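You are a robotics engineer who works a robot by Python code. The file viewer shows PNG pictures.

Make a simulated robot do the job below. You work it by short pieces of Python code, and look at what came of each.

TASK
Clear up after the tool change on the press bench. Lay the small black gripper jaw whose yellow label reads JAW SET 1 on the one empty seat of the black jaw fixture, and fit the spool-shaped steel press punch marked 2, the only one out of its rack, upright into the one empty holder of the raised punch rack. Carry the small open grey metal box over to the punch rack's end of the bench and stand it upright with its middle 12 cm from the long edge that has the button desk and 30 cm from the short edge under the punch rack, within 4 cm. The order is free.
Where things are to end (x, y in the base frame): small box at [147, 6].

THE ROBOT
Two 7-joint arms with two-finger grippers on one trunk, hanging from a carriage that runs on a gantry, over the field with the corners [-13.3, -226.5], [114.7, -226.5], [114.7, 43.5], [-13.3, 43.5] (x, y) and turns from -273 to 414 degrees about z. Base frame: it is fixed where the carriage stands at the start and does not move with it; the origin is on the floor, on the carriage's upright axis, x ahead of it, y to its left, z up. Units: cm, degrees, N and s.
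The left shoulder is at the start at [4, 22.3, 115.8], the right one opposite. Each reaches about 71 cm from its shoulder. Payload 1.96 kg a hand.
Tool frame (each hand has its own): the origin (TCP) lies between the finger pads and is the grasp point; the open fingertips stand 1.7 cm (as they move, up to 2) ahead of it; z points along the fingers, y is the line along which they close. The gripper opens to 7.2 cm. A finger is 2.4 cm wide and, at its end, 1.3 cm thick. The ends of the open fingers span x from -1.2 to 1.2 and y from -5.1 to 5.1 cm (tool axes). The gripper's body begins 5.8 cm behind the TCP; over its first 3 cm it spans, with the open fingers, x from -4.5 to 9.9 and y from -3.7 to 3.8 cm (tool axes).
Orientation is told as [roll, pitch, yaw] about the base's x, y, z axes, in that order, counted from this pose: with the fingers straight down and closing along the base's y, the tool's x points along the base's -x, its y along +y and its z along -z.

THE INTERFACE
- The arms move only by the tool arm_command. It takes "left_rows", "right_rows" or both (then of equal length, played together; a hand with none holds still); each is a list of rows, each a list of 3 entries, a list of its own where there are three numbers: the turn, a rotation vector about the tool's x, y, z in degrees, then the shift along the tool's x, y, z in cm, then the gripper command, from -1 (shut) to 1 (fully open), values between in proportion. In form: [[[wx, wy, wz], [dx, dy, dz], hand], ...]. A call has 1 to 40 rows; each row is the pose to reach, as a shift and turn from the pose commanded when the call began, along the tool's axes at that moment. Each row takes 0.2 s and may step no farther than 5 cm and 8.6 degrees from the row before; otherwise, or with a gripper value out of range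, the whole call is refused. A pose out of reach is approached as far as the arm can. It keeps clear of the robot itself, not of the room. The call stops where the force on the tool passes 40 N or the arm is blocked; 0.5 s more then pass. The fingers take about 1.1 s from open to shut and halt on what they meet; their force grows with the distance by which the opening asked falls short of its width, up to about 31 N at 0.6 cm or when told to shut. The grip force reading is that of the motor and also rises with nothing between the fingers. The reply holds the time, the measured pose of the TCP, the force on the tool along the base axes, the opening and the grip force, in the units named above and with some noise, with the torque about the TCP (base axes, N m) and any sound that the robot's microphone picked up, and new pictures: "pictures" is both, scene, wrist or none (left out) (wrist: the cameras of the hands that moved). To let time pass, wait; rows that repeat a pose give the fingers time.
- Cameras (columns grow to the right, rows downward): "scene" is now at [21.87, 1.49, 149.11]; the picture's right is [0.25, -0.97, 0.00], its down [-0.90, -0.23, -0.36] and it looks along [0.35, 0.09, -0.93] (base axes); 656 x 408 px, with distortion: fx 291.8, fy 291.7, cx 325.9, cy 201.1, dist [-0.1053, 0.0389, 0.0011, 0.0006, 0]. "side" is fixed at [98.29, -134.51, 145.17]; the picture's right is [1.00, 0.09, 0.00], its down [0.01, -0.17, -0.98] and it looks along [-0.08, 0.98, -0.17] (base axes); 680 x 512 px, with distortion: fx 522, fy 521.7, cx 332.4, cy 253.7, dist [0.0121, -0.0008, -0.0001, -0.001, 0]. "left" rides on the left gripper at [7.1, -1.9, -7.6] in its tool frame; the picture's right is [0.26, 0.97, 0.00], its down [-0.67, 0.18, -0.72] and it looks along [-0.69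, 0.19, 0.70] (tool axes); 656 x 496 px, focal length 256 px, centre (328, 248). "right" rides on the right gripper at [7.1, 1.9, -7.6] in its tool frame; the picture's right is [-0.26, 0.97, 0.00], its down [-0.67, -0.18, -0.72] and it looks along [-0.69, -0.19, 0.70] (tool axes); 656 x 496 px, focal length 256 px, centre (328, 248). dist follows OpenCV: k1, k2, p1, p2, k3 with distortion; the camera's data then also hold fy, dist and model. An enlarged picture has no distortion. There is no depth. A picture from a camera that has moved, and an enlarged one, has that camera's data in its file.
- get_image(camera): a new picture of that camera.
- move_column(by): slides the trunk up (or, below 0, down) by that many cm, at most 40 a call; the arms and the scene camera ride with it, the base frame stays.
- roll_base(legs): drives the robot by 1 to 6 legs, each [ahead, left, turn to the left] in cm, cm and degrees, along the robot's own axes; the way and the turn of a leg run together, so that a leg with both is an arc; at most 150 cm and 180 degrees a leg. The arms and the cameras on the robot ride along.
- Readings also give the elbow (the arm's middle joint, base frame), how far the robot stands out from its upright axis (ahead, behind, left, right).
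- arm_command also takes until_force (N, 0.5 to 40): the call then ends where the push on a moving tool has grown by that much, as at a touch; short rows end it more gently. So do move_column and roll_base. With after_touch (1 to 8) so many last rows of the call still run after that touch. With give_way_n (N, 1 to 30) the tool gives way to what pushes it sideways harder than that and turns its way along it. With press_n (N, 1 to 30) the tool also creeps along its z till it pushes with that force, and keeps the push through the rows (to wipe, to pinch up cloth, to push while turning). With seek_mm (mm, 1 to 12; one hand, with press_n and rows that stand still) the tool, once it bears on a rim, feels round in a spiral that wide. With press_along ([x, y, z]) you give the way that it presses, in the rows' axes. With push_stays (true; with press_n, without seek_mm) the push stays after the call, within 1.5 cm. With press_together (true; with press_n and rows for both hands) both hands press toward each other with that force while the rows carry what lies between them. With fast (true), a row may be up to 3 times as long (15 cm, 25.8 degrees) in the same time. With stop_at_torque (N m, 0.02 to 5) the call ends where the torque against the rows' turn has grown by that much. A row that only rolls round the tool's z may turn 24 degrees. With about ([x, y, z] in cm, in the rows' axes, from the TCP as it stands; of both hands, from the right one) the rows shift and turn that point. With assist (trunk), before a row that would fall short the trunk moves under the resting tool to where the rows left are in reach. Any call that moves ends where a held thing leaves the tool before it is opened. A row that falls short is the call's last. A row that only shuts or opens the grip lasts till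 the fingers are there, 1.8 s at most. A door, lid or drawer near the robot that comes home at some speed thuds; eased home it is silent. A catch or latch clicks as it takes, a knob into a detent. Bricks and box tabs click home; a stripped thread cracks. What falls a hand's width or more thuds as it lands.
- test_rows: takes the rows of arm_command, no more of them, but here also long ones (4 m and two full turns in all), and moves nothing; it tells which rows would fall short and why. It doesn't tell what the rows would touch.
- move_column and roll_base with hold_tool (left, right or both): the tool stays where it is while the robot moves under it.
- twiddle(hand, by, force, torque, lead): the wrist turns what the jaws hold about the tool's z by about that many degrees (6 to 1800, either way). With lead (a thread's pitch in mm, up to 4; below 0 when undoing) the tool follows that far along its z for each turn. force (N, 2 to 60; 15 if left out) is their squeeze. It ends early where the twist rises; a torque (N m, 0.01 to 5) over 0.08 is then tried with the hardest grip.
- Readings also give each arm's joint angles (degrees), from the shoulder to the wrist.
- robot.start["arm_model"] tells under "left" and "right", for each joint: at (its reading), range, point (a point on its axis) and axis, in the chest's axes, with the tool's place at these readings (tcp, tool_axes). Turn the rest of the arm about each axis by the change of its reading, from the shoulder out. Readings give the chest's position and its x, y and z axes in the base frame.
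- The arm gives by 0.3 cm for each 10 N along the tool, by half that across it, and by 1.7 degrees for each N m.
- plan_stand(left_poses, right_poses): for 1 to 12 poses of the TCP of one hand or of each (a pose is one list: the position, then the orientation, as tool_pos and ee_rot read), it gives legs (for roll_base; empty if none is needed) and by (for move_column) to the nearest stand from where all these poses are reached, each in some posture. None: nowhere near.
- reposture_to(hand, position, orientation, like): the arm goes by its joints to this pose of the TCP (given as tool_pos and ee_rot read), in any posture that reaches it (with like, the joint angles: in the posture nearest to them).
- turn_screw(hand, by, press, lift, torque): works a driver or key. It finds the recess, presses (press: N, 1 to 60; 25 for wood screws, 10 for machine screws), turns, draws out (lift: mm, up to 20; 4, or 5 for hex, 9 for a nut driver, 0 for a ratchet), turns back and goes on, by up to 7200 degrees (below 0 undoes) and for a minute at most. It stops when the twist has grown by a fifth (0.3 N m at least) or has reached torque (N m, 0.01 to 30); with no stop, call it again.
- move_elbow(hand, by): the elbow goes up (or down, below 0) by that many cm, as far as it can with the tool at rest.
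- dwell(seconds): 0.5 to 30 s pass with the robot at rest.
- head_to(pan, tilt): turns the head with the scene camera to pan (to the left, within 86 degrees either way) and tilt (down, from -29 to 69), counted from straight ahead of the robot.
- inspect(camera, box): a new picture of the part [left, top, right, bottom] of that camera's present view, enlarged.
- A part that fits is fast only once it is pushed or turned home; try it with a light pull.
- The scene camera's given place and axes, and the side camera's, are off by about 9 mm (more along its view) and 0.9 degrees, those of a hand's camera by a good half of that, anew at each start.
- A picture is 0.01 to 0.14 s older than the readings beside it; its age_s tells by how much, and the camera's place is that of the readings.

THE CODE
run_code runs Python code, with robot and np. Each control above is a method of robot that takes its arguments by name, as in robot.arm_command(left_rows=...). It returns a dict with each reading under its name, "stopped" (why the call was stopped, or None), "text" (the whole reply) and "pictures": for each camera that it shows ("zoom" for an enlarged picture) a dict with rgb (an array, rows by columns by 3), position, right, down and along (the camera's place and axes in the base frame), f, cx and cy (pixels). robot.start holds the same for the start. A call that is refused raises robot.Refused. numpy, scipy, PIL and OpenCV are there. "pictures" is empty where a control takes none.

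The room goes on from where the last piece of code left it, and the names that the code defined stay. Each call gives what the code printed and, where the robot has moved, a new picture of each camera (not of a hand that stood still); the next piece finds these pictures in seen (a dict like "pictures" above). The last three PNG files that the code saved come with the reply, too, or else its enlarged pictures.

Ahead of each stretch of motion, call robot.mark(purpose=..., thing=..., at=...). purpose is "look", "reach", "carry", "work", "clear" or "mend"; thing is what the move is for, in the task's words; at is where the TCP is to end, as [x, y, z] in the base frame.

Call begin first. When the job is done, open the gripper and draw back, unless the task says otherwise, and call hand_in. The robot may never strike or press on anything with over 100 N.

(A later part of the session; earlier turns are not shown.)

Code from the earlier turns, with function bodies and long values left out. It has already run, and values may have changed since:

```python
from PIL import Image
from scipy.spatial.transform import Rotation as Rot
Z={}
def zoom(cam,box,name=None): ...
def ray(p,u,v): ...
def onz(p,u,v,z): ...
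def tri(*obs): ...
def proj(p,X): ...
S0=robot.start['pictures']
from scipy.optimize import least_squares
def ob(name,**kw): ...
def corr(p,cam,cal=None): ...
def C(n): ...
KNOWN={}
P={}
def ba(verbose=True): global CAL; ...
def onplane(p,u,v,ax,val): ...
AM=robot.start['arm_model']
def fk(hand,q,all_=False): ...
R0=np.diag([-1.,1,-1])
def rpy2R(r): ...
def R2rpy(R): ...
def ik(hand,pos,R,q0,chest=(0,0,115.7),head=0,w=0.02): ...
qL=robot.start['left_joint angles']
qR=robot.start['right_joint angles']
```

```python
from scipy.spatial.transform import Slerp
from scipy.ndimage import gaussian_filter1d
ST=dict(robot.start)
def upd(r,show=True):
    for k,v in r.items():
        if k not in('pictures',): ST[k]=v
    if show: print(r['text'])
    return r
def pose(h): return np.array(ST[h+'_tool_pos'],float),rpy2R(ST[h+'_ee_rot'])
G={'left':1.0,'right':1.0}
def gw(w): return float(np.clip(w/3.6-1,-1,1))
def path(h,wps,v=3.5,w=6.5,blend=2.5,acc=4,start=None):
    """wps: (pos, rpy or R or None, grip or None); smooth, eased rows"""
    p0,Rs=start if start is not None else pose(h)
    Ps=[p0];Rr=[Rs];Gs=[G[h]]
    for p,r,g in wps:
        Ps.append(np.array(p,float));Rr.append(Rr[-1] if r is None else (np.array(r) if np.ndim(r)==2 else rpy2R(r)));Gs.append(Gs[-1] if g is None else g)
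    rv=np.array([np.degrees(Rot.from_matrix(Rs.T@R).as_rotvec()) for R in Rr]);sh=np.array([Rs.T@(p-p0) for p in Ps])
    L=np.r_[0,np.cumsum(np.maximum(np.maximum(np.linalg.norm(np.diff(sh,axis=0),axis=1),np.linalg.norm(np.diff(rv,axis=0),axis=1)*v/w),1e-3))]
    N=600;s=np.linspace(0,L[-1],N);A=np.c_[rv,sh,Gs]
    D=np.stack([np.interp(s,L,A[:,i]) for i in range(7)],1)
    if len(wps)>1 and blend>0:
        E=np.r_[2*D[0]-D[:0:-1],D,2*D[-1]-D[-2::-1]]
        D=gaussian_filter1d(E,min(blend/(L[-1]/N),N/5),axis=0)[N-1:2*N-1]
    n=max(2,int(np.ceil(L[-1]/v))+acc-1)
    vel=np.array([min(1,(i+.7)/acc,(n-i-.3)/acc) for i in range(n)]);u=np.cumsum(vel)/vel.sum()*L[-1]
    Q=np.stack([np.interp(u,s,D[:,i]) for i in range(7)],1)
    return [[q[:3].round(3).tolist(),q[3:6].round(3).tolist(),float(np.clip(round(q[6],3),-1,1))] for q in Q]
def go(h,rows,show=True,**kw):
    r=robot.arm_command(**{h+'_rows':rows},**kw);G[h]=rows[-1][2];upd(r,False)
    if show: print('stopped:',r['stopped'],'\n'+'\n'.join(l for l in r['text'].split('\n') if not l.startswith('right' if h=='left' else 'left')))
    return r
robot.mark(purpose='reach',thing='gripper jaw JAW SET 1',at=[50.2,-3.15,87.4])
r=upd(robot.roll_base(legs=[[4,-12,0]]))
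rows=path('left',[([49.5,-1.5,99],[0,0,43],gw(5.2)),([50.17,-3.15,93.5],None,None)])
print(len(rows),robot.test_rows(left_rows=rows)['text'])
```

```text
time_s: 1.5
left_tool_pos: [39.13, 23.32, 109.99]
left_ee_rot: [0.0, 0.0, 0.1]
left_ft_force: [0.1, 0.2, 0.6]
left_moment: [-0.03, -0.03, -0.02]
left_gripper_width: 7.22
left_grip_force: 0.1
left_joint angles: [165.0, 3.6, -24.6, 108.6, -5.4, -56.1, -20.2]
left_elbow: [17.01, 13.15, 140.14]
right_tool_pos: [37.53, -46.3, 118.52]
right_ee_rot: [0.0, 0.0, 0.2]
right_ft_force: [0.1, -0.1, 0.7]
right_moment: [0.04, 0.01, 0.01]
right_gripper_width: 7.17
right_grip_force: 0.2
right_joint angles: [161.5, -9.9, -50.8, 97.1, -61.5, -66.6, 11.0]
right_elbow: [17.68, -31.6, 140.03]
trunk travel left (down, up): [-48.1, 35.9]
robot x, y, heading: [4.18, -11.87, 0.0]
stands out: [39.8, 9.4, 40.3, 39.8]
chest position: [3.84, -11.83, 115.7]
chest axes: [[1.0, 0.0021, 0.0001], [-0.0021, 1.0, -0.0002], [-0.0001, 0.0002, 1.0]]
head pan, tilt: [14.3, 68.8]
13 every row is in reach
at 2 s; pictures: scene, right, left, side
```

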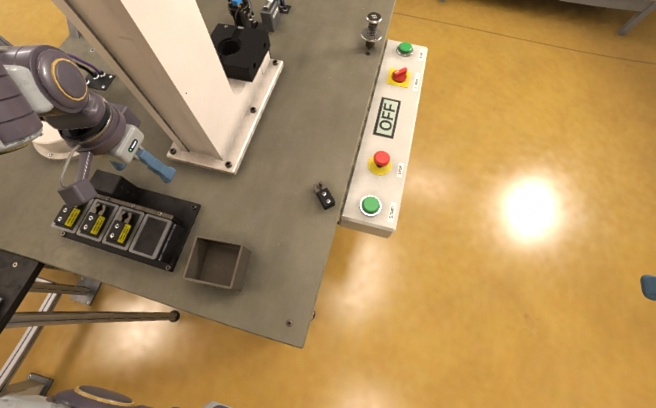

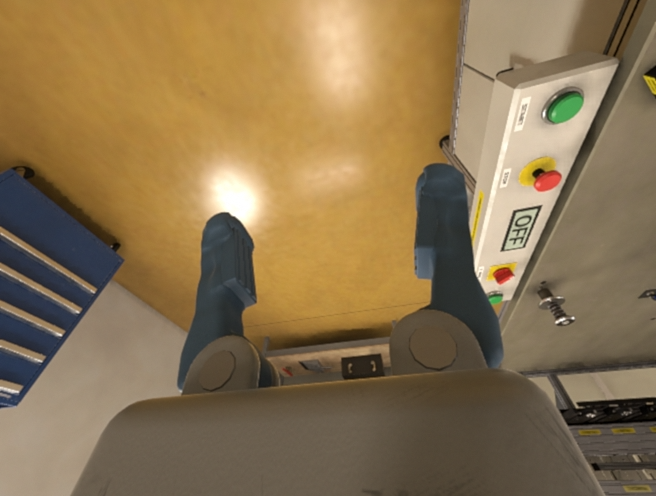

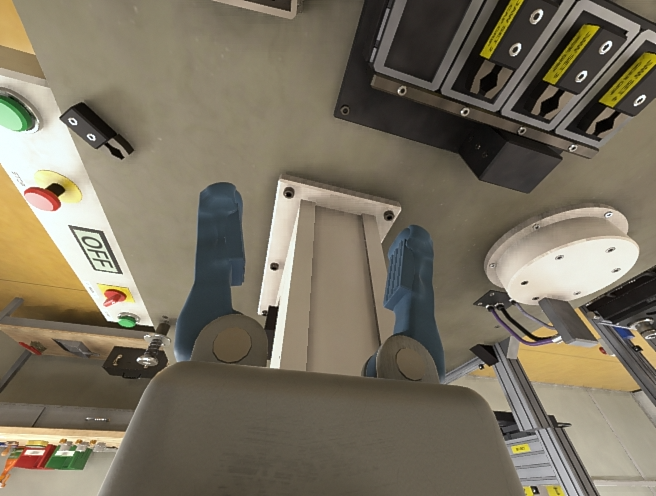

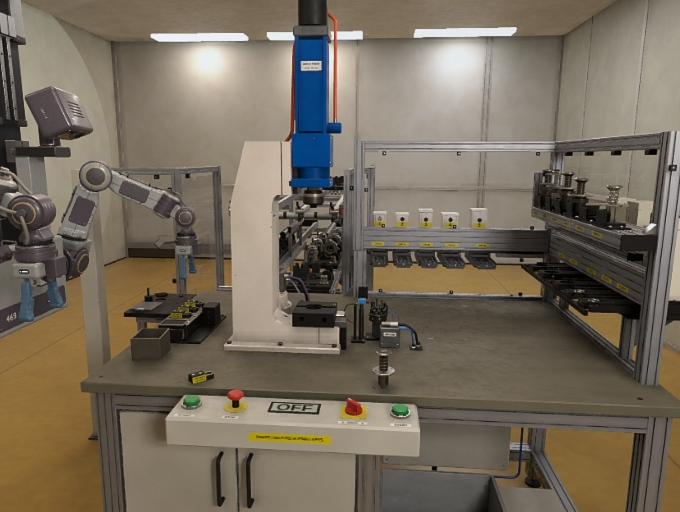

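```python
Z['l1']=seen['left'];Z['r1']=seen['right'];Z['c1']=seen['scene']
zoom('left',[50,90,150,170],'l1_jaw');zoom('left',[325,0,565,180],'l1_fix');zoom('right',[515,265,595,335],'r1_punch');zoom('scene',[170,225,270,300],'c1_box')
r=go('left',rows)
zoom('left',[210,90,430,260],'l2_jaw')
for n in ['l1_jaw','l1_fix','l2_jaw']: Image.fromarray(Z[n]['rgb']).save(n+'.png')
print(proj(C('l2_jaw'),[P['j1a'],P['j1b']]),proj(C('l1_jaw'),[P['j1a'],P['j1b']]))
```

```text
stopped: None 
time_s: 4.6
left_tool_pos: [50.14, -2.98, 93.58]
left_ee_rot: [-0.1, 0.1, 42.8]
left_ft_force: [-0.2, -0.3, 0.2]
left_moment: [0.01, 0.02, 0.03]
left_gripper_width: 5.3
left_grip_force: 0.1
left_joint angles: [124.9, -11.1, 16.6, 79.3, 10.5, -44.7, 53.9]
left_elbow: [30.11, 4.61, 128.09]
left joints allow a turn about the tool's z of: [250.0, -160.0]
trunk travel left (down, up): [-48.1, 35.9]
robot x, y, heading: [3.96, -11.74, -0.1]
stands out: [50.8, 9.4, 28.2, 39.7]
chest position: [3.85, -11.86, 115.7]
chest axes: [[1.0, 0.0021, 0.0], [-0.0021, 1.0, 0.0], [0.0, 0.0, 1.0]]
head pan, tilt: [14.3, 68.8]
[[366.37050759 190.01172361]
 [340.25156887 274.08806108]] [[177.37860201 192.03718498]
 [290.34053339 289.9260532 ]]
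at 5 s; pictures: scene, left, side, l1_jaw.png, l1_fix.png, l2_jaw.png
```

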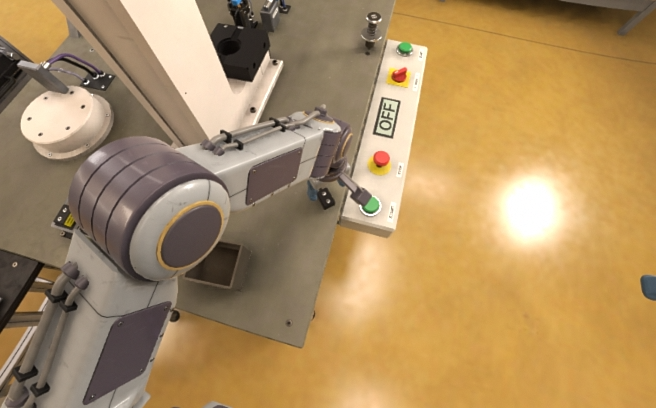

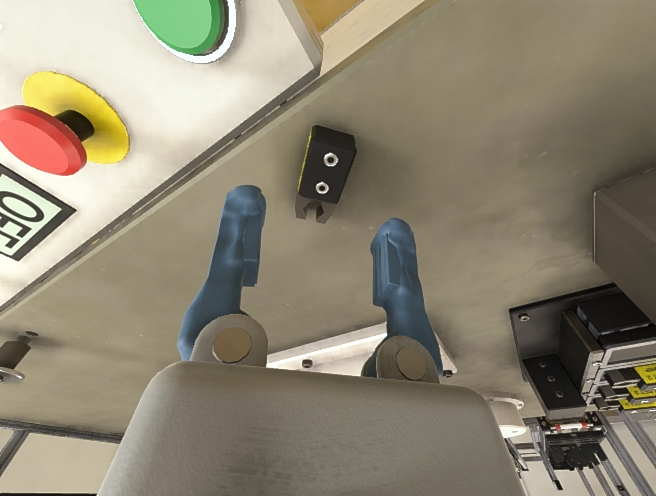

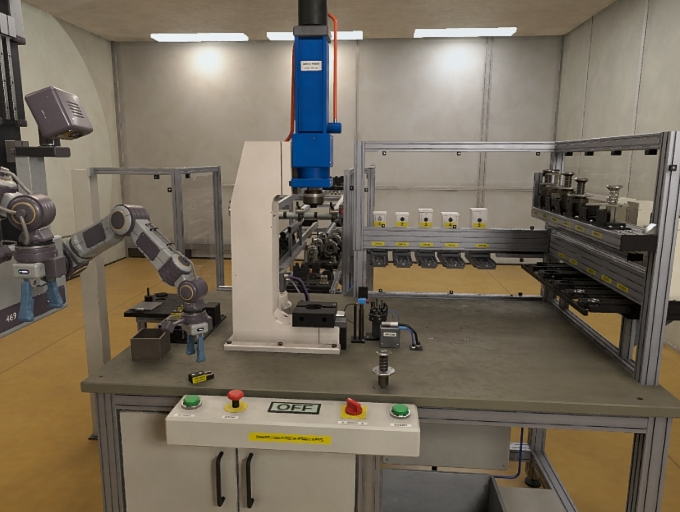

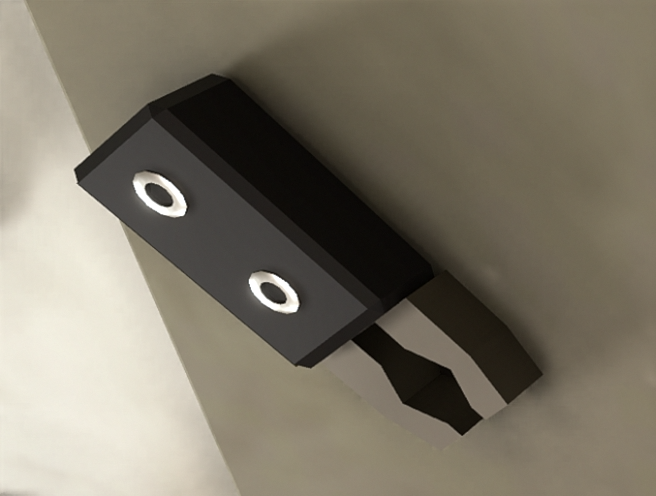

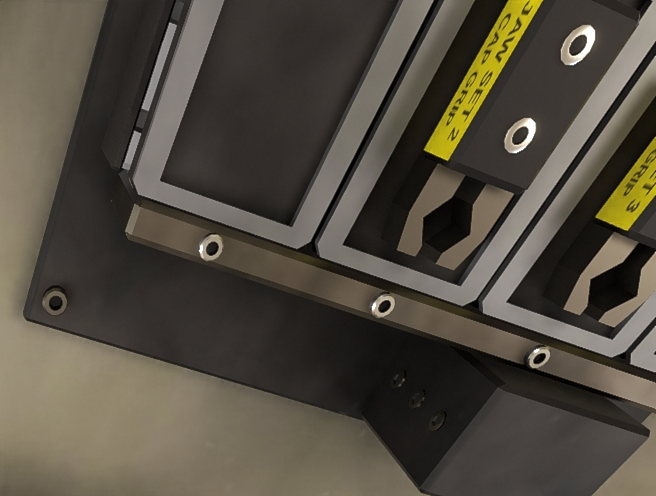

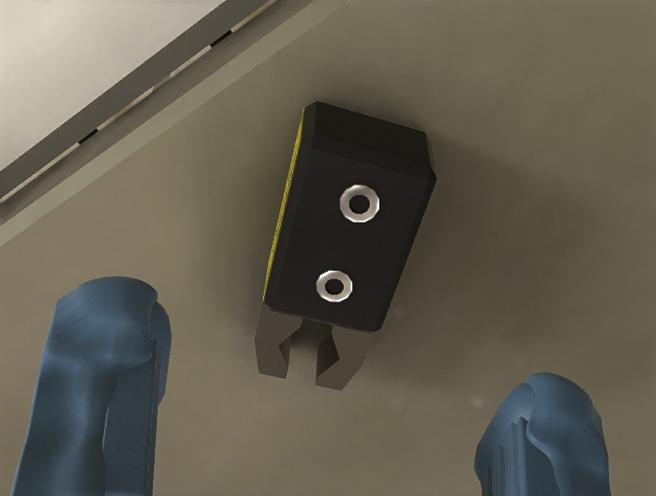

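```python
ob('j1a',l1_jaw=(160,194),l2_jaw=(359.5,203.5));ob('j1b',l1_jaw=(274,292.5),l2_jaw=(334.5,286.5))
ob('fx_plate_ne',l1_fix=(54,302));ob('rail1',l1_fix=(210.5,248));ob('rail2',l1_fix=(383,305.5));ob('rail3',l1_fix=(539,357.5));ob('j2a',l1_fix=(577.5,45));ob('j2b',l1_fix=(520.5,135))
ba()
zoom('side',[165,330,235,392],'s2_jaw')
zoom('left',[150,150,480,400],'l2_f')
Image.fromarray(Z['s2_jaw']['rgb']).save('a.png');Image.fromarray(Z['l2_f']['rgb']).save('b.png');Image.fromarray(Z['c1_box']['rgb']).save('c.png')
print([Z[k]['position'] for k in ['l2_jaw','l2_f']])
g=robot.get_image(camera='left');print(g.keys(),g['pictures']['left']['position'])
p,R=pose('left');print(proj(C('s2_jaw'),[p+R@[0,y,1.8] for y in(-3.2,3.2)]))
```

```text
j1a [49.1  -3.59 87.13] [0.16 0.15 0.3 ] [0.03 0.07 0.02 0.01 0.01]
j1b [50.59 -2.23 87.13] [0.16 0.15 0.3 ] [0.02 0.11 0.01 0.02 0.02]
fx_plate_ne [40.1  26.23 86.04] [0.2  0.14 0.33] [0.01 0.04 0.07 0.08]
rail1 [35.68 30.09 91.02] [0.2  0.13 0.33] [0.04 0.06 0.06 0.06]
rail2 [35.69 36.86 91.02] [0.2  0.14 0.33] [0.01 0.02 0.02 0.03]
rail3 [35.71 43.63 91.04] [0.21 0.14 0.33] [0.02 0.1  0.02 0.03]
rail4 [35.78 50.42 91.02] [0.21 0.15 0.33] [0.01 0.01]
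j2a [28.43 36.94 92.47] [0.21 0.14 0.34] [0.03 0.12 0.01 0.05]
j2b [30.45 36.94 92.48] [0.21 0.14 0.34] [0.03 0.02 0.03 0.04]
j3a [28.48 43.75 92.47] [0.21 0.15 0.34] [0.01 0.07 0.01]
j3b [30.5  43.72 92.48] [0.21 0.14 0.34] [0.   0.04 0.01]
j4a [28.49 50.52 92.48] [0.21 0.16 0.34] [0.04 0.05 0.01]
j4b [30.51 50.52 92.48] [0.21 0.16 0.34] [0.04 0.06 0.03]
fx_plate_sw [25.74 54.64 86.05] [0.22 0.19 0.34] [0.08 0.04]
fx_plate_nw [40.25 54.33 86.06] [0.21 0.17 0.34] [0.1  0.04 0.09]
pb1 [52.   21.73 87.59] [0.18 0.15 0.32] [0.02 0.04]
pb2 [68.62 21.76 87.59] [0.17 0.14 0.32] [0.02 0.04]
pb3 [85.91 21.67 87.58] [0.18 0.14 0.32] [0.02 0.03]
pb4 [51.97 37.13 87.58] [0.19 0.14 0.33] [0.05 0.03]
btn1 [ 51.73 -13.07  84.72] [0.18 0.16 0.32] [0.06 0.08 0.03]
stop [ 63.36 -13.13  86.82] [0.17 0.17 0.31] [0.03 0.05]
tb_screw [22.23 -2.56 84.83] [0.25 0.18 0.31] [0.01 0.02]
tb_corner [18.5  -6.42 84.78] [0.26 0.19 0.32] [0.   0.01]
tb_screw2 [98.65 -2.69 84.83] [0.2  0.18 0.31] [0.   0.01]
ptop [101.09  -2.69  95.3 ] [0.2  0.17 0.32] [0.02 0.03]
box1 [24.83 18.87 92.  ] [0.23 0.17 0.34] [0.04 0.12]
box2 [33.09 19.61 91.91] [0.21 0.17 0.34] [0.06 0.2 ]
box3 [34.44  9.51 92.08] [0.21 0.16 0.32] [0.   0.01]
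box4 [25.56  8.91 92.03] [0.23 0.17 0.33] [0.03 0.09]
[[-0.29 -0.48 -0.44 -0.77 -0.46  1.21]
 [-0.31  0.27 -0.24 -0.5  -0.41 -1.03]
 [-0.05  0.16  0.17  0.41 -0.32 -0.85]
 [ 0.11 -0.01 -0.    0.05 -0.14  0.05]] rms 0.052
[array([ 46.23,  -9.36, 101.21]), array([ 46.23,  -9.36, 101.21])]
dict_keys(['stopped', 'text', 'taken', 'pictures']) [ 46.23  -9.36 101.21]
[[356.92550504 254.02721907]
 [276.38135217 196.89029044]]
at 5 s; pictures: a.png, b.png, c.png
```

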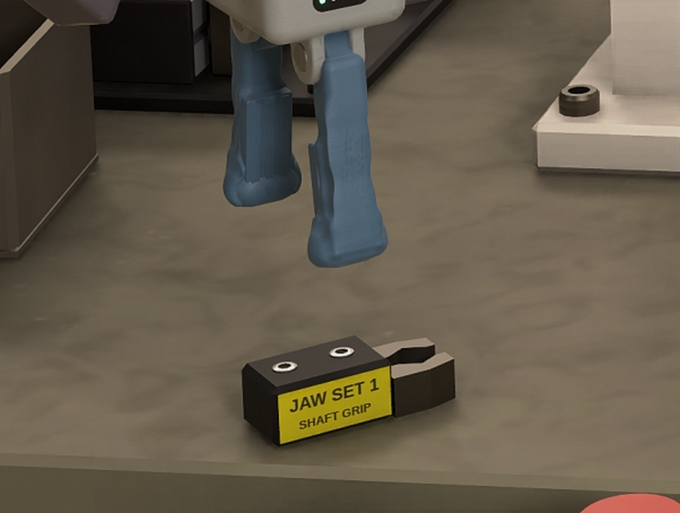

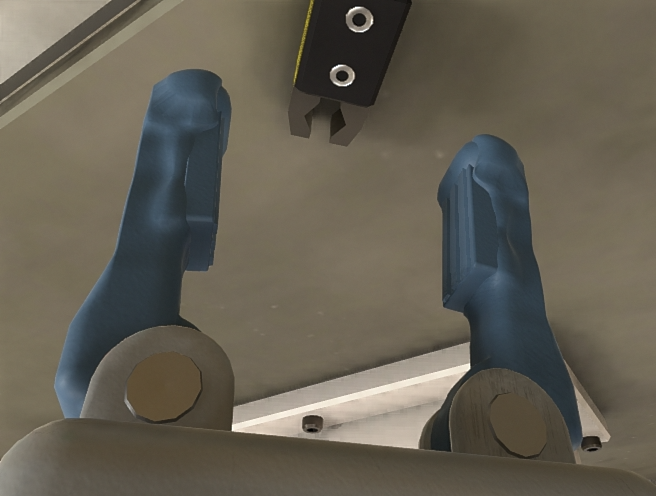

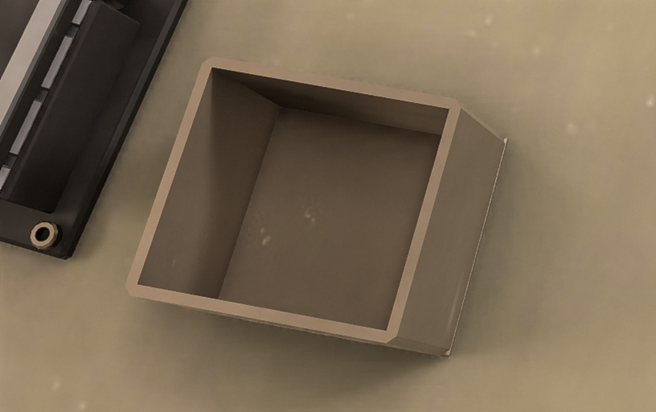

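```python
p,R=pose('left')
KNOWN['tip2']=(p+R@[0,0,1.8],0.1);ob('tip2',s2_jaw=(305,230.5))
p0=np.array([35.17,35.22,109.92]);KNOWN['tip0']=(p0+R0@[0,0,1.7],0.15);ob('tip0',s_rob=(403.5,370.5))
ba(['j1a','j1b','j2a','j2b','tb_screw','tip2','tip0','ptop','j3a','j3b'])
def toolray(n,u,v,h):
    p,R=pose(h);o,d=ray(C(n),u,v);return R.T@(o-p),R.T@d
for uv in [(165,386.5),(517.5,425),(221,110),(471,165)]:
    o,d=toolray('l2_f',*uv,'left');print([(o+d*(x-o[0])/d[0]).round(2) for x in(0.9,1.3)])
print([onz(C('c1_box'),*uv,92.0)[:2].round(2) for uv in [(211,68),(448,109),(387,330),(137,285)]])
print([onz(C('c_fix'),*uv,92.0)[:2].round(2) for uv in [(473,201),(595,217),(570,327),(446,303)]])
```

```text
j1a [49.3  -3.48 87.19] [0.11 0.13 0.15] [0.03 0.09 0.02 0.01 0.01]
j1b [50.78 -2.12 87.19] [0.11 0.13 0.15] [0.03 0.12 0.01 0.02 0.02]
j2a [28.71 36.92 92.44] [0.13 0.14 0.15] [0.03 0.13 0.01 0.05]
j2b [30.72 36.91 92.45] [0.12 0.14 0.15] [0.03 0.01 0.03 0.04]
j3a [28.76 43.73 92.44] [0.13 0.14 0.15] [0.   0.07 0.01]
j3b [30.78 43.7  92.45] [0.13 0.14 0.15] [0.   0.04 0.01]
tb_screw [22.54 -2.47 84.88] [0.16 0.16 0.16] [0.01 0.02]
ptop [101.13  -2.58  95.33] [0.18 0.15 0.17] [0.01 0.02]
tip2 [50.09 -3.03 91.72] [0.09 0.1  0.1 ] [0.09]
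tip0 [ 35.15  35.23 108.32] [0.12 0.15 0.13] [0.06]
[[-0.23 -0.55 -0.44 -0.7  -0.64  1.5 ]
 [-0.37  0.29 -0.26 -0.46 -0.52 -0.46]
 [-0.07  0.21  0.21  0.29 -0.18 -0.62]
 [ 0.04  0.03  0.06  0.15 -0.06  0.11]] rms 0.055
[array([ 0.9 , -2.55, -5.08]), array([ 1.3 , -2.52, -5.25])]
[array([ 0.9 ,  2.57, -5.11]), array([ 1.3 ,  2.31, -5.27])]
[array([ 0.9 , -2.87,  0.84]), array([ 1.3 , -2.81,  0.33])]
[array([0.9 , 2.86, 0.75]), array([1.3 , 2.59, 0.25])]
[array([33.27, 19.44]), array([34.11, 10.26]), array([26.14,  9.49]), array([25.27, 18.71])]
[array([33.12, 19.26]), array([34.32,  9.84]), array([26.09,  9.32]), array([25.38, 18.59])]
at 5 s; pictures: none, as the robot has not moved
```

```python
jc=(P['j1a']+P['j1b'])/2;jd=P['j1b']-P['j1a'];jyaw=np.degrees(np.arctan2(jd[1],jd[0]));jd/=np.linalg.norm(jd)
gp=np.r_[(jc+0.3*jd)[:2],87.45];print(gp,jyaw)
robot.mark(purpose='reach',thing='gripper jaw JAW SET 1',at=gp.tolist())
rows=path('left',[(gp,[0,0,jyaw],gw(4.4))],v=2,acc=3)
rows.append([rows[-1][0],rows[-1][1],-1.0])
r=go('left',rows)
zoom('left',[210,130,430,300],'l3_jaw');zoom('side',[165,340,235,402],'s3_jaw')
```

```text
[50.25799302 -2.5959485  87.45      ] 42.47128811132278
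stopped: None 
time_s: 7.0
left_tool_pos: [50.18, -2.69, 87.41]
left_ee_rot: [0.0, 0.1, 42.8]
left_ft_force: [0.0, 0.7, 0.2]
left_moment: [0.01, 0.0, -0.02]
left_gripper_width: 2.8
left_grip_force: 31.0
left_joint angles: [114.9, -12.0, 14.4, 75.3, 10.4, -38.8, 53.1]
left_elbow: [31.89, 4.36, 124.19]
left joints allow a turn about the tool's z of: [240.0, -170.0]
trunk travel left (down, up): [-48.1, 35.9]
robot x, y, heading: [3.96, -11.74, -0.1]
stands out: [50.8, 9.4, 28.3, 39.7]
chest position: [3.85, -11.86, 115.7]
chest axes: [[1.0, 0.0021, 0.0], [-0.0021, 1.0, 0.0], [0.0, 0.0, 1.0]]
head pan, tilt: [14.3, 68.8]
at 7 s; pictures: scene, left, side, 045_zoom.png, 046_zoom.png
```

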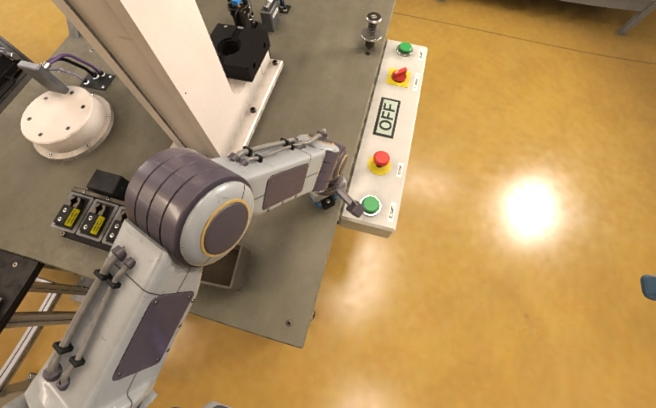

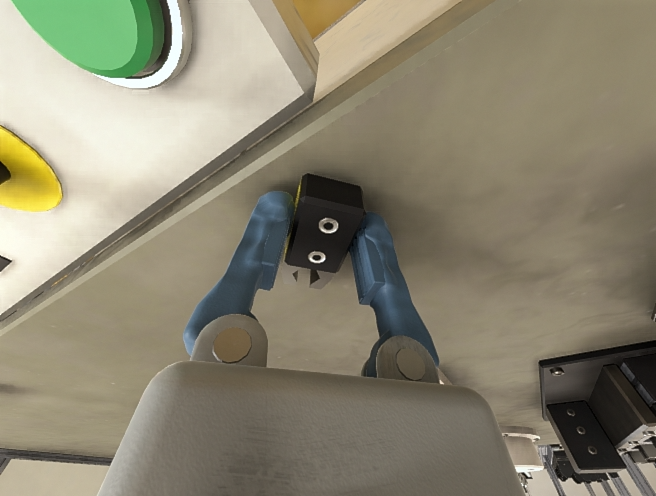

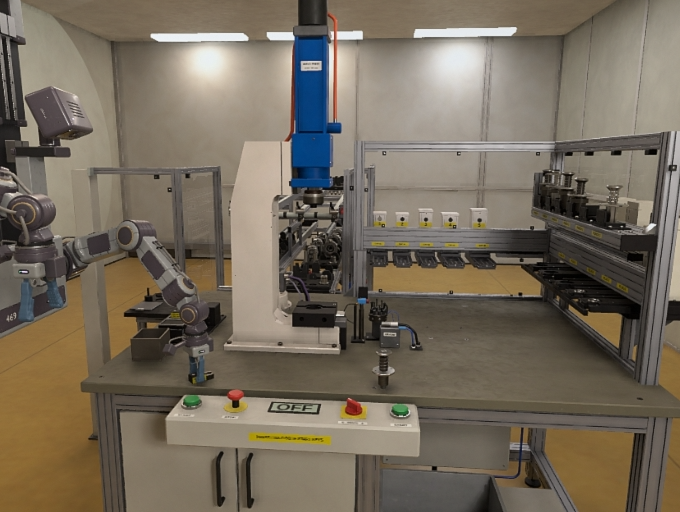

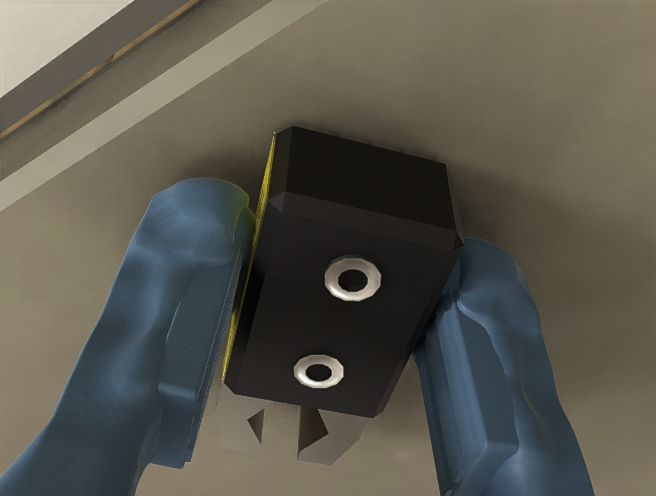

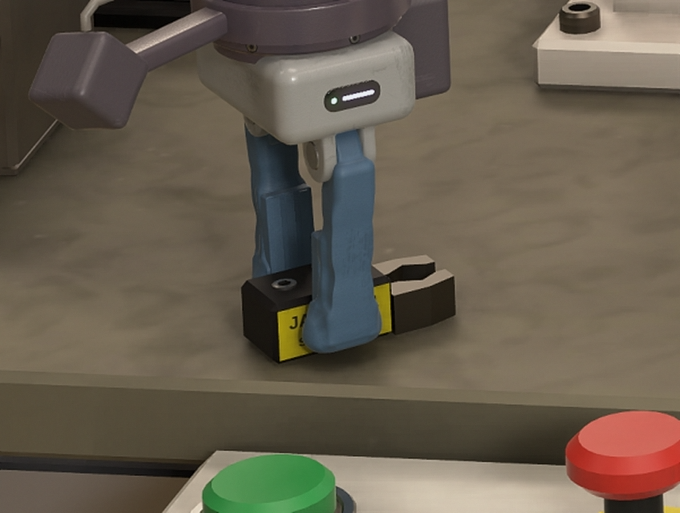

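```python
p,R=pose('left')
JT=[R.T@(onz(C('l3_jaw'),*uv,87.19)-p) for uv in [(352.5,279.5),(318.5,372.5)]];print(JT)
robot.mark(purpose='carry',thing='gripper jaw JAW SET 1',at=[29.95,30.1,92.65])
rows=path('left',[([49.5,-1.5,96.5],None,None),([32,26.5,99.5],[0,0,2],None),([29.95,30.1,95.5],[0,0,0],None)],v=3.5)
t=robot.test_rows(left_rows=rows)['text'];print(len(rows),t)
if 'every row' in t:
    r=go('left',rows)
    zoom('left',[200,90,500,320],'l4');zoom('side',[150,295,210,340],'s4')
```

```text
[array([1.10473333, 0.15240625, 0.22192846]), array([-0.95265725,  0.14745195,  0.21833763])]
17 every row is in reach
stopped: None 
time_s: 11.0
left_tool_pos: [29.79, 30.05, 95.51]
left_ee_rot: [0.4, 0.2, 0.1]
left_ft_force: [-0.5, 0.8, -1.5]
left_moment: [0.04, 0.02, -0.01]
left_gripper_width: 2.8
left_grip_force: 30.8
left_joint angles: [153.8, 17.7, -39.0, 124.9, -3.7, -23.8, -40.6]
left_elbow: [20.4, 20.12, 136.62]
left joints allow a turn about the tool's z of: [140.0, -220.0]
trunk travel left (down, up): [-48.1, 35.9]
robot x, y, heading: [3.96, -11.74, -0.1]
stands out: [38.0, 9.4, 46.7, 39.7]
chest position: [3.85, -11.86, 115.71]
chest axes: [[1.0, 0.0021, 0.0], [-0.0021, 1.0, 0.0], [0.0, 0.0, 1.0]]
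head pan, tilt: [14.3, 68.8]
at 11 s; pictures: scene, left, side, 050_zoom.png, 051_zoom.png
```

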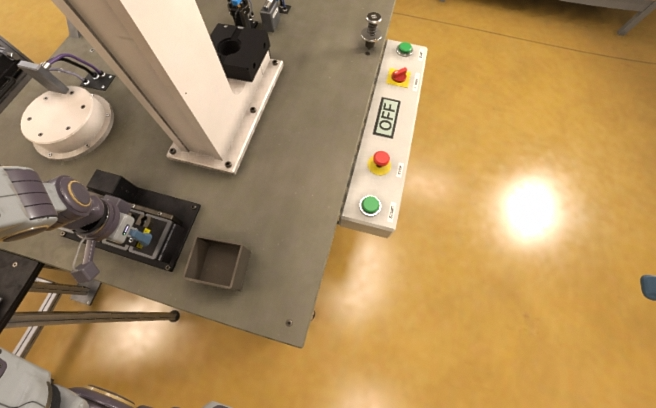

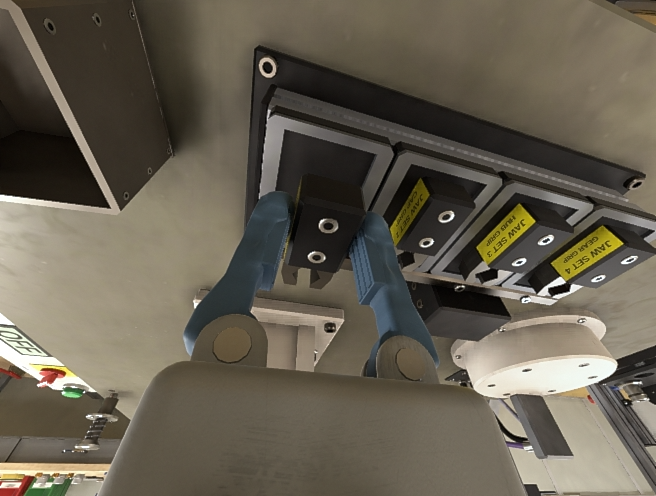

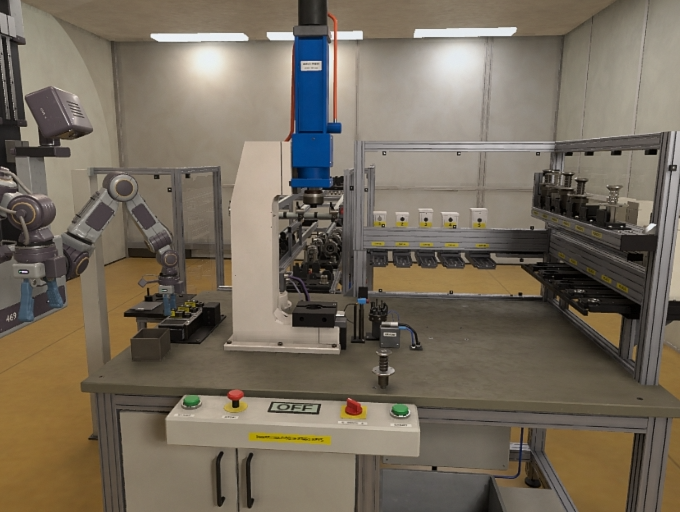

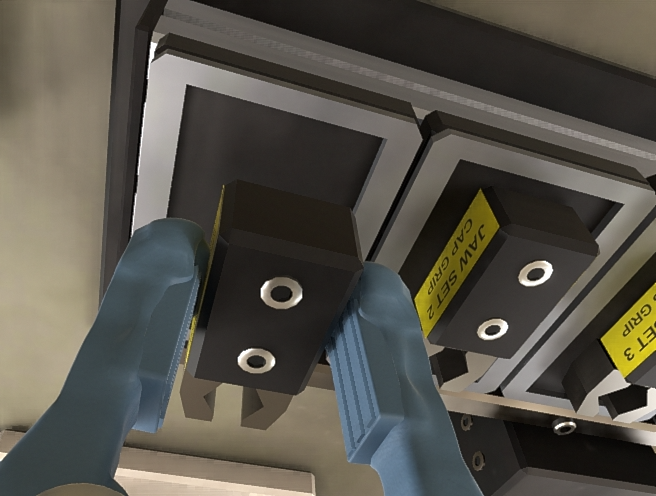

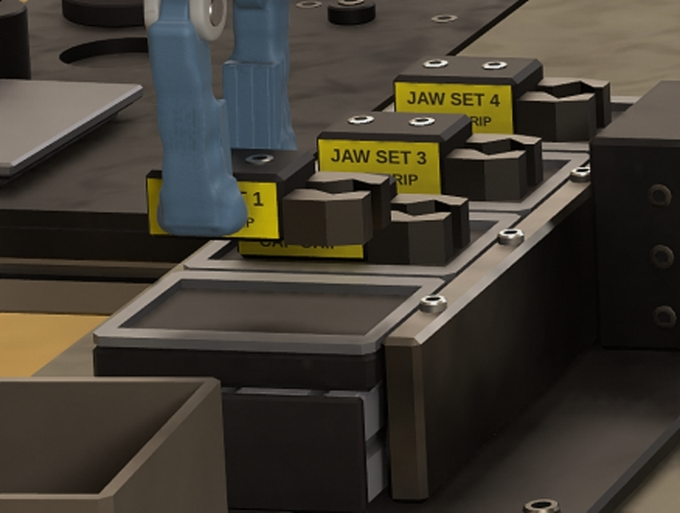

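```python
Z['l4w']=seen['left']
ob('j2a',l4=(535.5,274));ob('j2b',l4=(492.5,329))
ba(['j2a','j2b','tb_screw','ptop','j1a'])
p,R=pose('left')
zj=p[2]-0.22
print('held',[onz(C('l4'),*uv,zj).round(2) for uv in [(281,293.5),(256,361)]])
print('j2',[onz(C('l4'),*uv,P['j2a'][2]).round(2) for uv in [(535.5,274),(492.5,329)]])
print('seat',tri((C('l4'),186,84),(C('c_seat'),341,288)),tri((C('l4'),385,139),(C('c_seat'),243,259)))
print('seat far',tri((C('c_seat'),310,107),(C('l_seat'),299,313)),tri((C('c_seat'),405,131),(C('l_seat'),114,257)))
print('seats',[onz(C('l4'),*uv,90.58).round(2) for uv in [(186,84),(385,139),(461,159),(623,203)]])
print('side held screw',onplane(C('s4'),259,159,1,30.2))
print('box wall',[onz(C('l4w'),*uv,92.0).round(2) for uv in [(120,213),(111,207),(18,2),(2,12)]])
```

```text
j1a [49.42 -3.58 87.19] [0.1  0.11 0.14] [0.03 0.05 0.02 0.01 0.  ]
j2a [28.87 36.72 92.67] [0.12 0.12 0.15] [0.02 0.16 0.05 0.1  0.08]
j2b [30.87 36.7  92.68] [0.12 0.11 0.15] [0.02 0.08 0.05 0.08 0.09]
tb_screw [22.66 -2.55 84.95] [0.16 0.15 0.15] [0.02 0.04]
ptop [101.26  -2.75  95.4 ] [0.18 0.15 0.17] [0.02 0.03]
[[-0.16 -0.51 -0.39 -0.61 -0.66  1.51]
 [-0.26  0.27 -0.25 -0.29 -0.27 -0.66]
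 [-0.6   0.22  0.29  0.11 -0.35 -0.65]
 [-0.01 -0.01  0.08  0.12 -0.    0.2 ]] rms 0.064
held [array([29.  , 30.07, 95.29]), array([31.05, 30.06, 95.29])]
j2 [array([28.96, 36.78, 92.67]), array([30.99, 36.76, 92.67])]
seat (array([27.29, 27.5 , 90.93]), [0.01, 0.01]) (array([27.36, 32.27, 90.91]), [0.01, 0.01])
seat far (array([34.88, 32.46, 90.54]), [0.0, 0.0]) (array([34.87, 27.62, 90.63]), [0.03, 0.03])
seats [array([27.44, 27.49, 90.58]), array([27.49, 32.37, 90.58]), array([27.49, 34.44, 90.58]), array([27.52, 39.33, 90.58])]
side held screw [30.85 30.2  95.27]
box wall [array([33.75, 19.37, 92.  ]), array([33.42, 19.03, 92.  ]), array([25.11, 18.8 , 92.  ]), array([25.53, 18.17, 92.  ])]
at 11 s; pictures: none, as the robot has not moved
```

```python
p,R=pose('left')
tg=[p[0]-0.02,p[1]-0.1,92.4]
robot.mark(purpose='carry',thing='gripper jaw JAW SET 1',at=[tg[0],tg[1],92.7])
rows=path('left',[([tg[0],tg[1],94],[0,0.1,0],None),(tg,None,None)],v=0.45,acc=3,blend=0.3)
r=go('left',rows,until_force=3)
zoom('side',[150,295,210,340],'s5')
```

```text
stopped: stopped in row 9 (left hand): the force on the tool changed by as much as was asked; the commanded pose now lies on the row's line, as far along as the tool got 
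time_s: 13.4
left_tool_pos: [30.0, 29.91, 93.01]
left_ee_rot: [0.0, -0.3, -0.2]
left_ft_force: [0.4, -0.6, 0.6]
left_moment: [-0.02, 0.0, 0.0]
left_gripper_width: 2.8
left_grip_force: 31.0
left_joint angles: [149.1, 21.0, -37.3, 124.0, -4.2, -19.2, -40.9]
left_elbow: [21.81, 20.91, 134.93]
left joints allow a turn about the tool's z of: [140.0, -220.0]
trunk travel left (down, up): [-48.1, 35.9]
robot x, y, heading: [3.96, -11.74, -0.1]
stands out: [38.0, 9.4, 46.7, 39.7]
chest position: [3.86, -11.85, 115.71]
chest axes: [[1.0, 0.002, 0.0], [-0.002, 1.0, 0.0], [0.0, 0.0, 1.0]]
head pan, tilt: [14.3, 68.8]
stopped in row 9 (left hand): the force on the tool changed by as much as was asked; the commanded pose now lies on the row's line, as far along as the tool got
at 13 s; pictures: scene, left, side, 054_zoom.png
```

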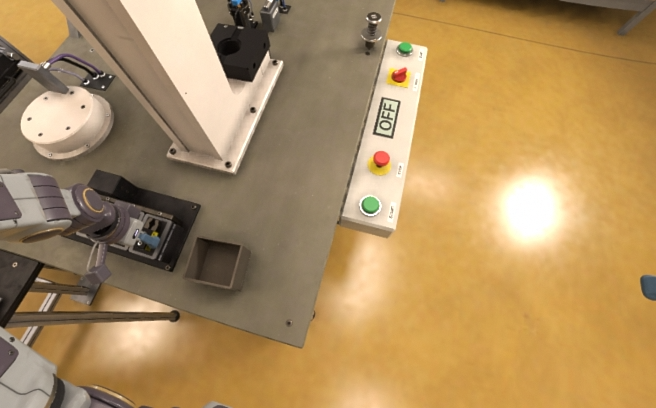

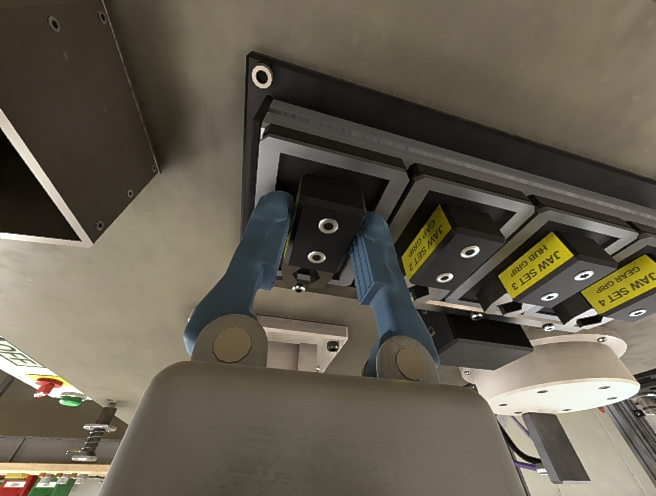

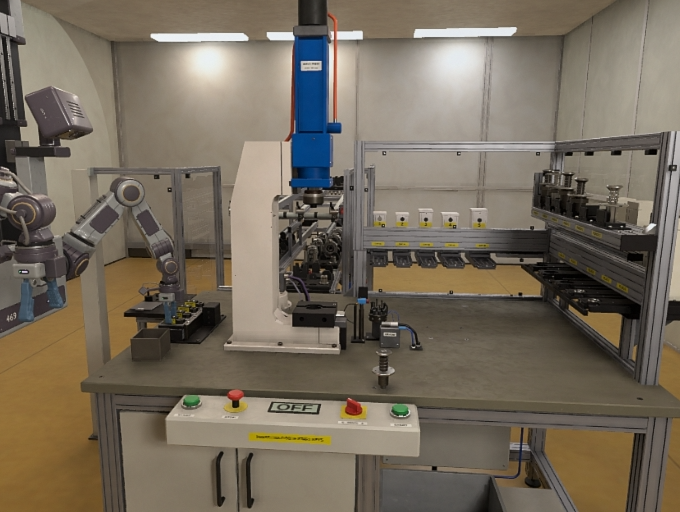

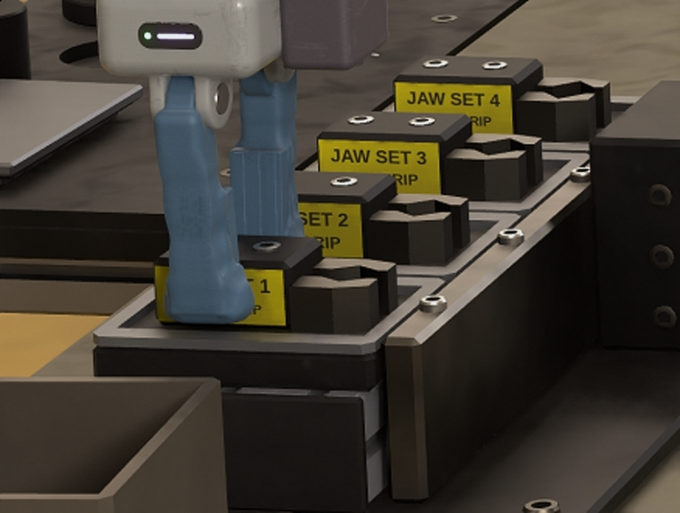

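```python
p,R=pose('left')
robot.mark(purpose='clear',thing='gripper jaw JAW SET 1',at=[p[0],p[1]-0.5,97])
g=gw(3.9);G['left']=g
rows=[[[0,0,0],[0,0,0],g]]+path('left',[([p[0],p[1],95.5],None,None),([p[0],p[1]-0.5,97],None,None)],v=2,acc=2,blend=0.5)
r=go('left',rows,show=False);print(r['stopped'],r['left_tool_pos'],r['left_gripper_width'])
wp=[29.5,19.05,90.2]
robot.mark(purpose='reach',thing='small open grey metal box',at=wp)
rows=path('left',[([29.5,19.05,98],[0,0,4.8],None),(wp,None,None)],v=3,acc=3,blend=1.5)
t=robot.test_rows(left_rows=rows)['text'];print(len(rows),t)
if 'every row' in t:
    r=go('left',rows)
    zoom('side',[115,280,235,370],'s6')
```

```text
None [30.01, 29.61, 96.89] 3.89
9 every row is in reach
stopped: None 
time_s: 17.7
left_tool_pos: [29.56, 18.98, 90.15]
left_ee_rot: [-0.1, -0.1, 4.7]
left_ft_force: [0.5, 0.1, 0.0]
left_moment: [0.03, -0.03, 0.0]
left_gripper_width: 3.89
left_grip_force: 0.0
left_joint angles: [142.4, 10.3, -19.0, 137.0, -3.8, -4.3, -16.5]
left_elbow: [25.52, 15.65, 134.73]
left joints allow a turn about the tool's z of: [160.0, -190.0]
trunk travel left (down, up): [-48.1, 35.9]
robot x, y, heading: [3.96, -11.74, -0.1]
stands out: [38.0, 9.4, 35.4, 39.7]
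chest position: [3.85, -11.86, 115.71]
chest axes: [[1.0, 0.0021, 0.0], [-0.0021, 1.0, 0.0], [0.0, 0.0, 1.0]]
head pan, tilt: [14.3, 68.8]
at 18 s; pictures: scene, left, side, 059_zoom.png
```

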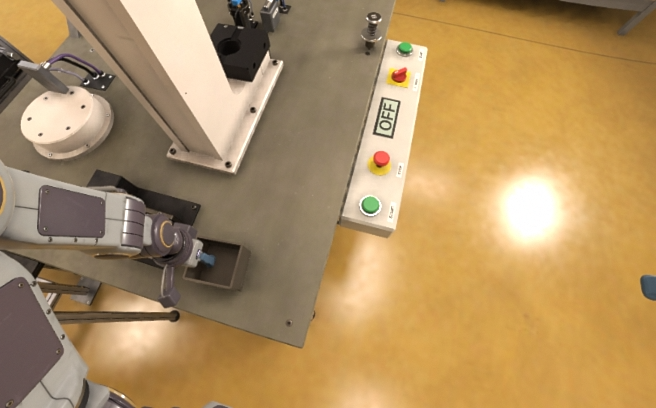

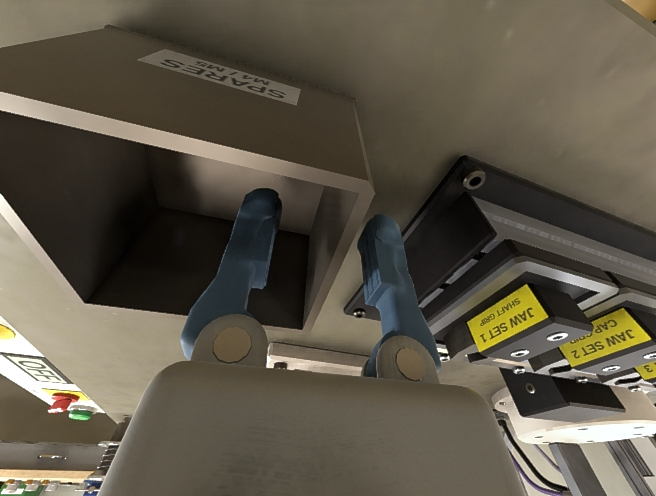

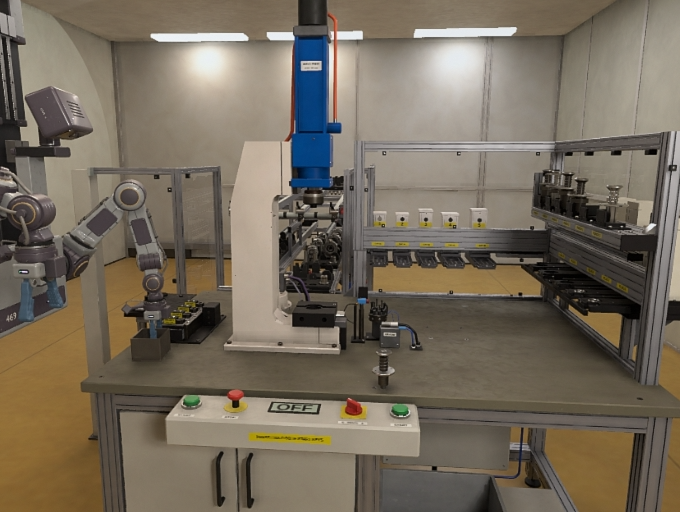

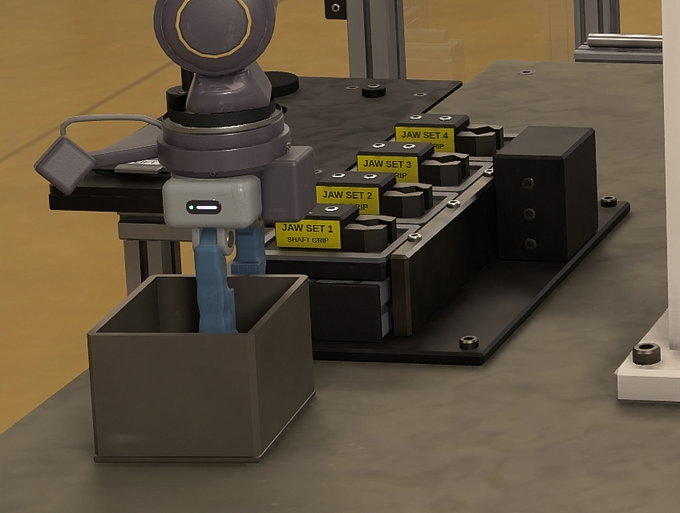

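```python
Z['l6']=seen['left'];p,R=pose('left')
print('wall tool',[(R.T@(onz(C('l6'),*uv,92.1)-p)).round(2) for uv in [(373,190),(360,192),(311,329),(303,318),(86,303)]])
py=P['ptop'][1]
for n,uv in dict(headL=(262,103),headR=(400,107),headLb=(263,112),coneb=(293,142),stemL=(292,200),stemR=(366,200),sprL=(286,185),sprR=(371,177),flL=(232,258),flR=(423,262),flLb=(233,270),cylL=(281,370),cylR=(368,374),tipL=(301,408),tipR=(349,410)).items():
    print(n,onplane(C('s_punch'),*uv,1,py))
zoom('side',[520,140,680,320],'s_rk')
for n,uv,y in [('shelf end TL',(513,270),5.5),('shelf end BL',(507,315),5.5),('shelf TR',(614,271),5.5),('tray near',(415,484),8),('tray near',(415,484),12),('beam low',(620,16),9.5)]:
    print(n,onplane(C('s_rk'),*uv,1,y))
for x in (163,164,165,166,167):
    a=onplane(C('s_rack'),455,124,0,x);print(x,'p1 top',a,'w',(onplane(C('s_rack'),523,130,1,a[1])-onplane(C('s_rack'),388,128,1,a[1]))[0].round(2),'hole',onplane(C('s_rack'),282,370.5,0,x),'p1 base',onplane(C('s_rack'),431,408,0,x))
```

```text
wall tool [array([ 4.4 ,  0.08, -1.96]), array([ 4.25, -0.23, -1.96]), array([-3.83,  0.2 , -1.94]), array([-2.85, -0.39, -1.94]), array([-3.89, -9.44, -1.93])]
headL [99.1  -2.75 95.  ]
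headR [103.39  -2.75  95.02]
headLb [99.14 -2.75 94.7 ]
coneb [100.1   -2.75  93.75]
stemL [100.11  -2.75  91.83]
stemR [102.41  -2.75  91.92]
sprL [99.91 -2.75 92.32]
sprR [102.55  -2.75  92.68]
flL [98.27 -2.75 89.83]
flR [104.24  -2.75  89.93]
flLb [98.31 -2.75 89.43]
cylL [99.88 -2.75 86.14]
cylR [102.62  -2.75  86.12]
tipL [100.54  -2.75  84.89]
tipR [102.05  -2.75  84.89]
shelf end TL [162.33   5.5  126.35]
shelf end BL [162.22   5.5  122.17]
shelf TR [171.16   5.5  126.41]
tray near [156.53   8.   105.15]
tray near [158.16  12.   104.02]
beam low [171.16   9.5  149.25]
163 p1 top [163.    14.01 138.61] w 4.48 hole [163.    26.37 128.73] p1 base [163.    13.64 128.81]
164 p1 top [164.    16.3  138.51] w 4.55 hole [164.    28.86 128.47] p1 base [164.    15.93 128.56]
165 p1 top [165.   18.6 138.4] w 4.62 hole [165.    31.35 128.21] p1 base [165.    18.22 128.3 ]
166 p1 top [166.    20.9  138.29] w 4.69 hole [166.    33.83 127.95] p1 base [166.    20.51 128.04]
167 p1 top [167.    23.19 138.19] w 4.76 hole [167.    36.32 127.69] p1 base [167.    22.8  127.78]
at 18 s; pictures: 061_zoom.png
```

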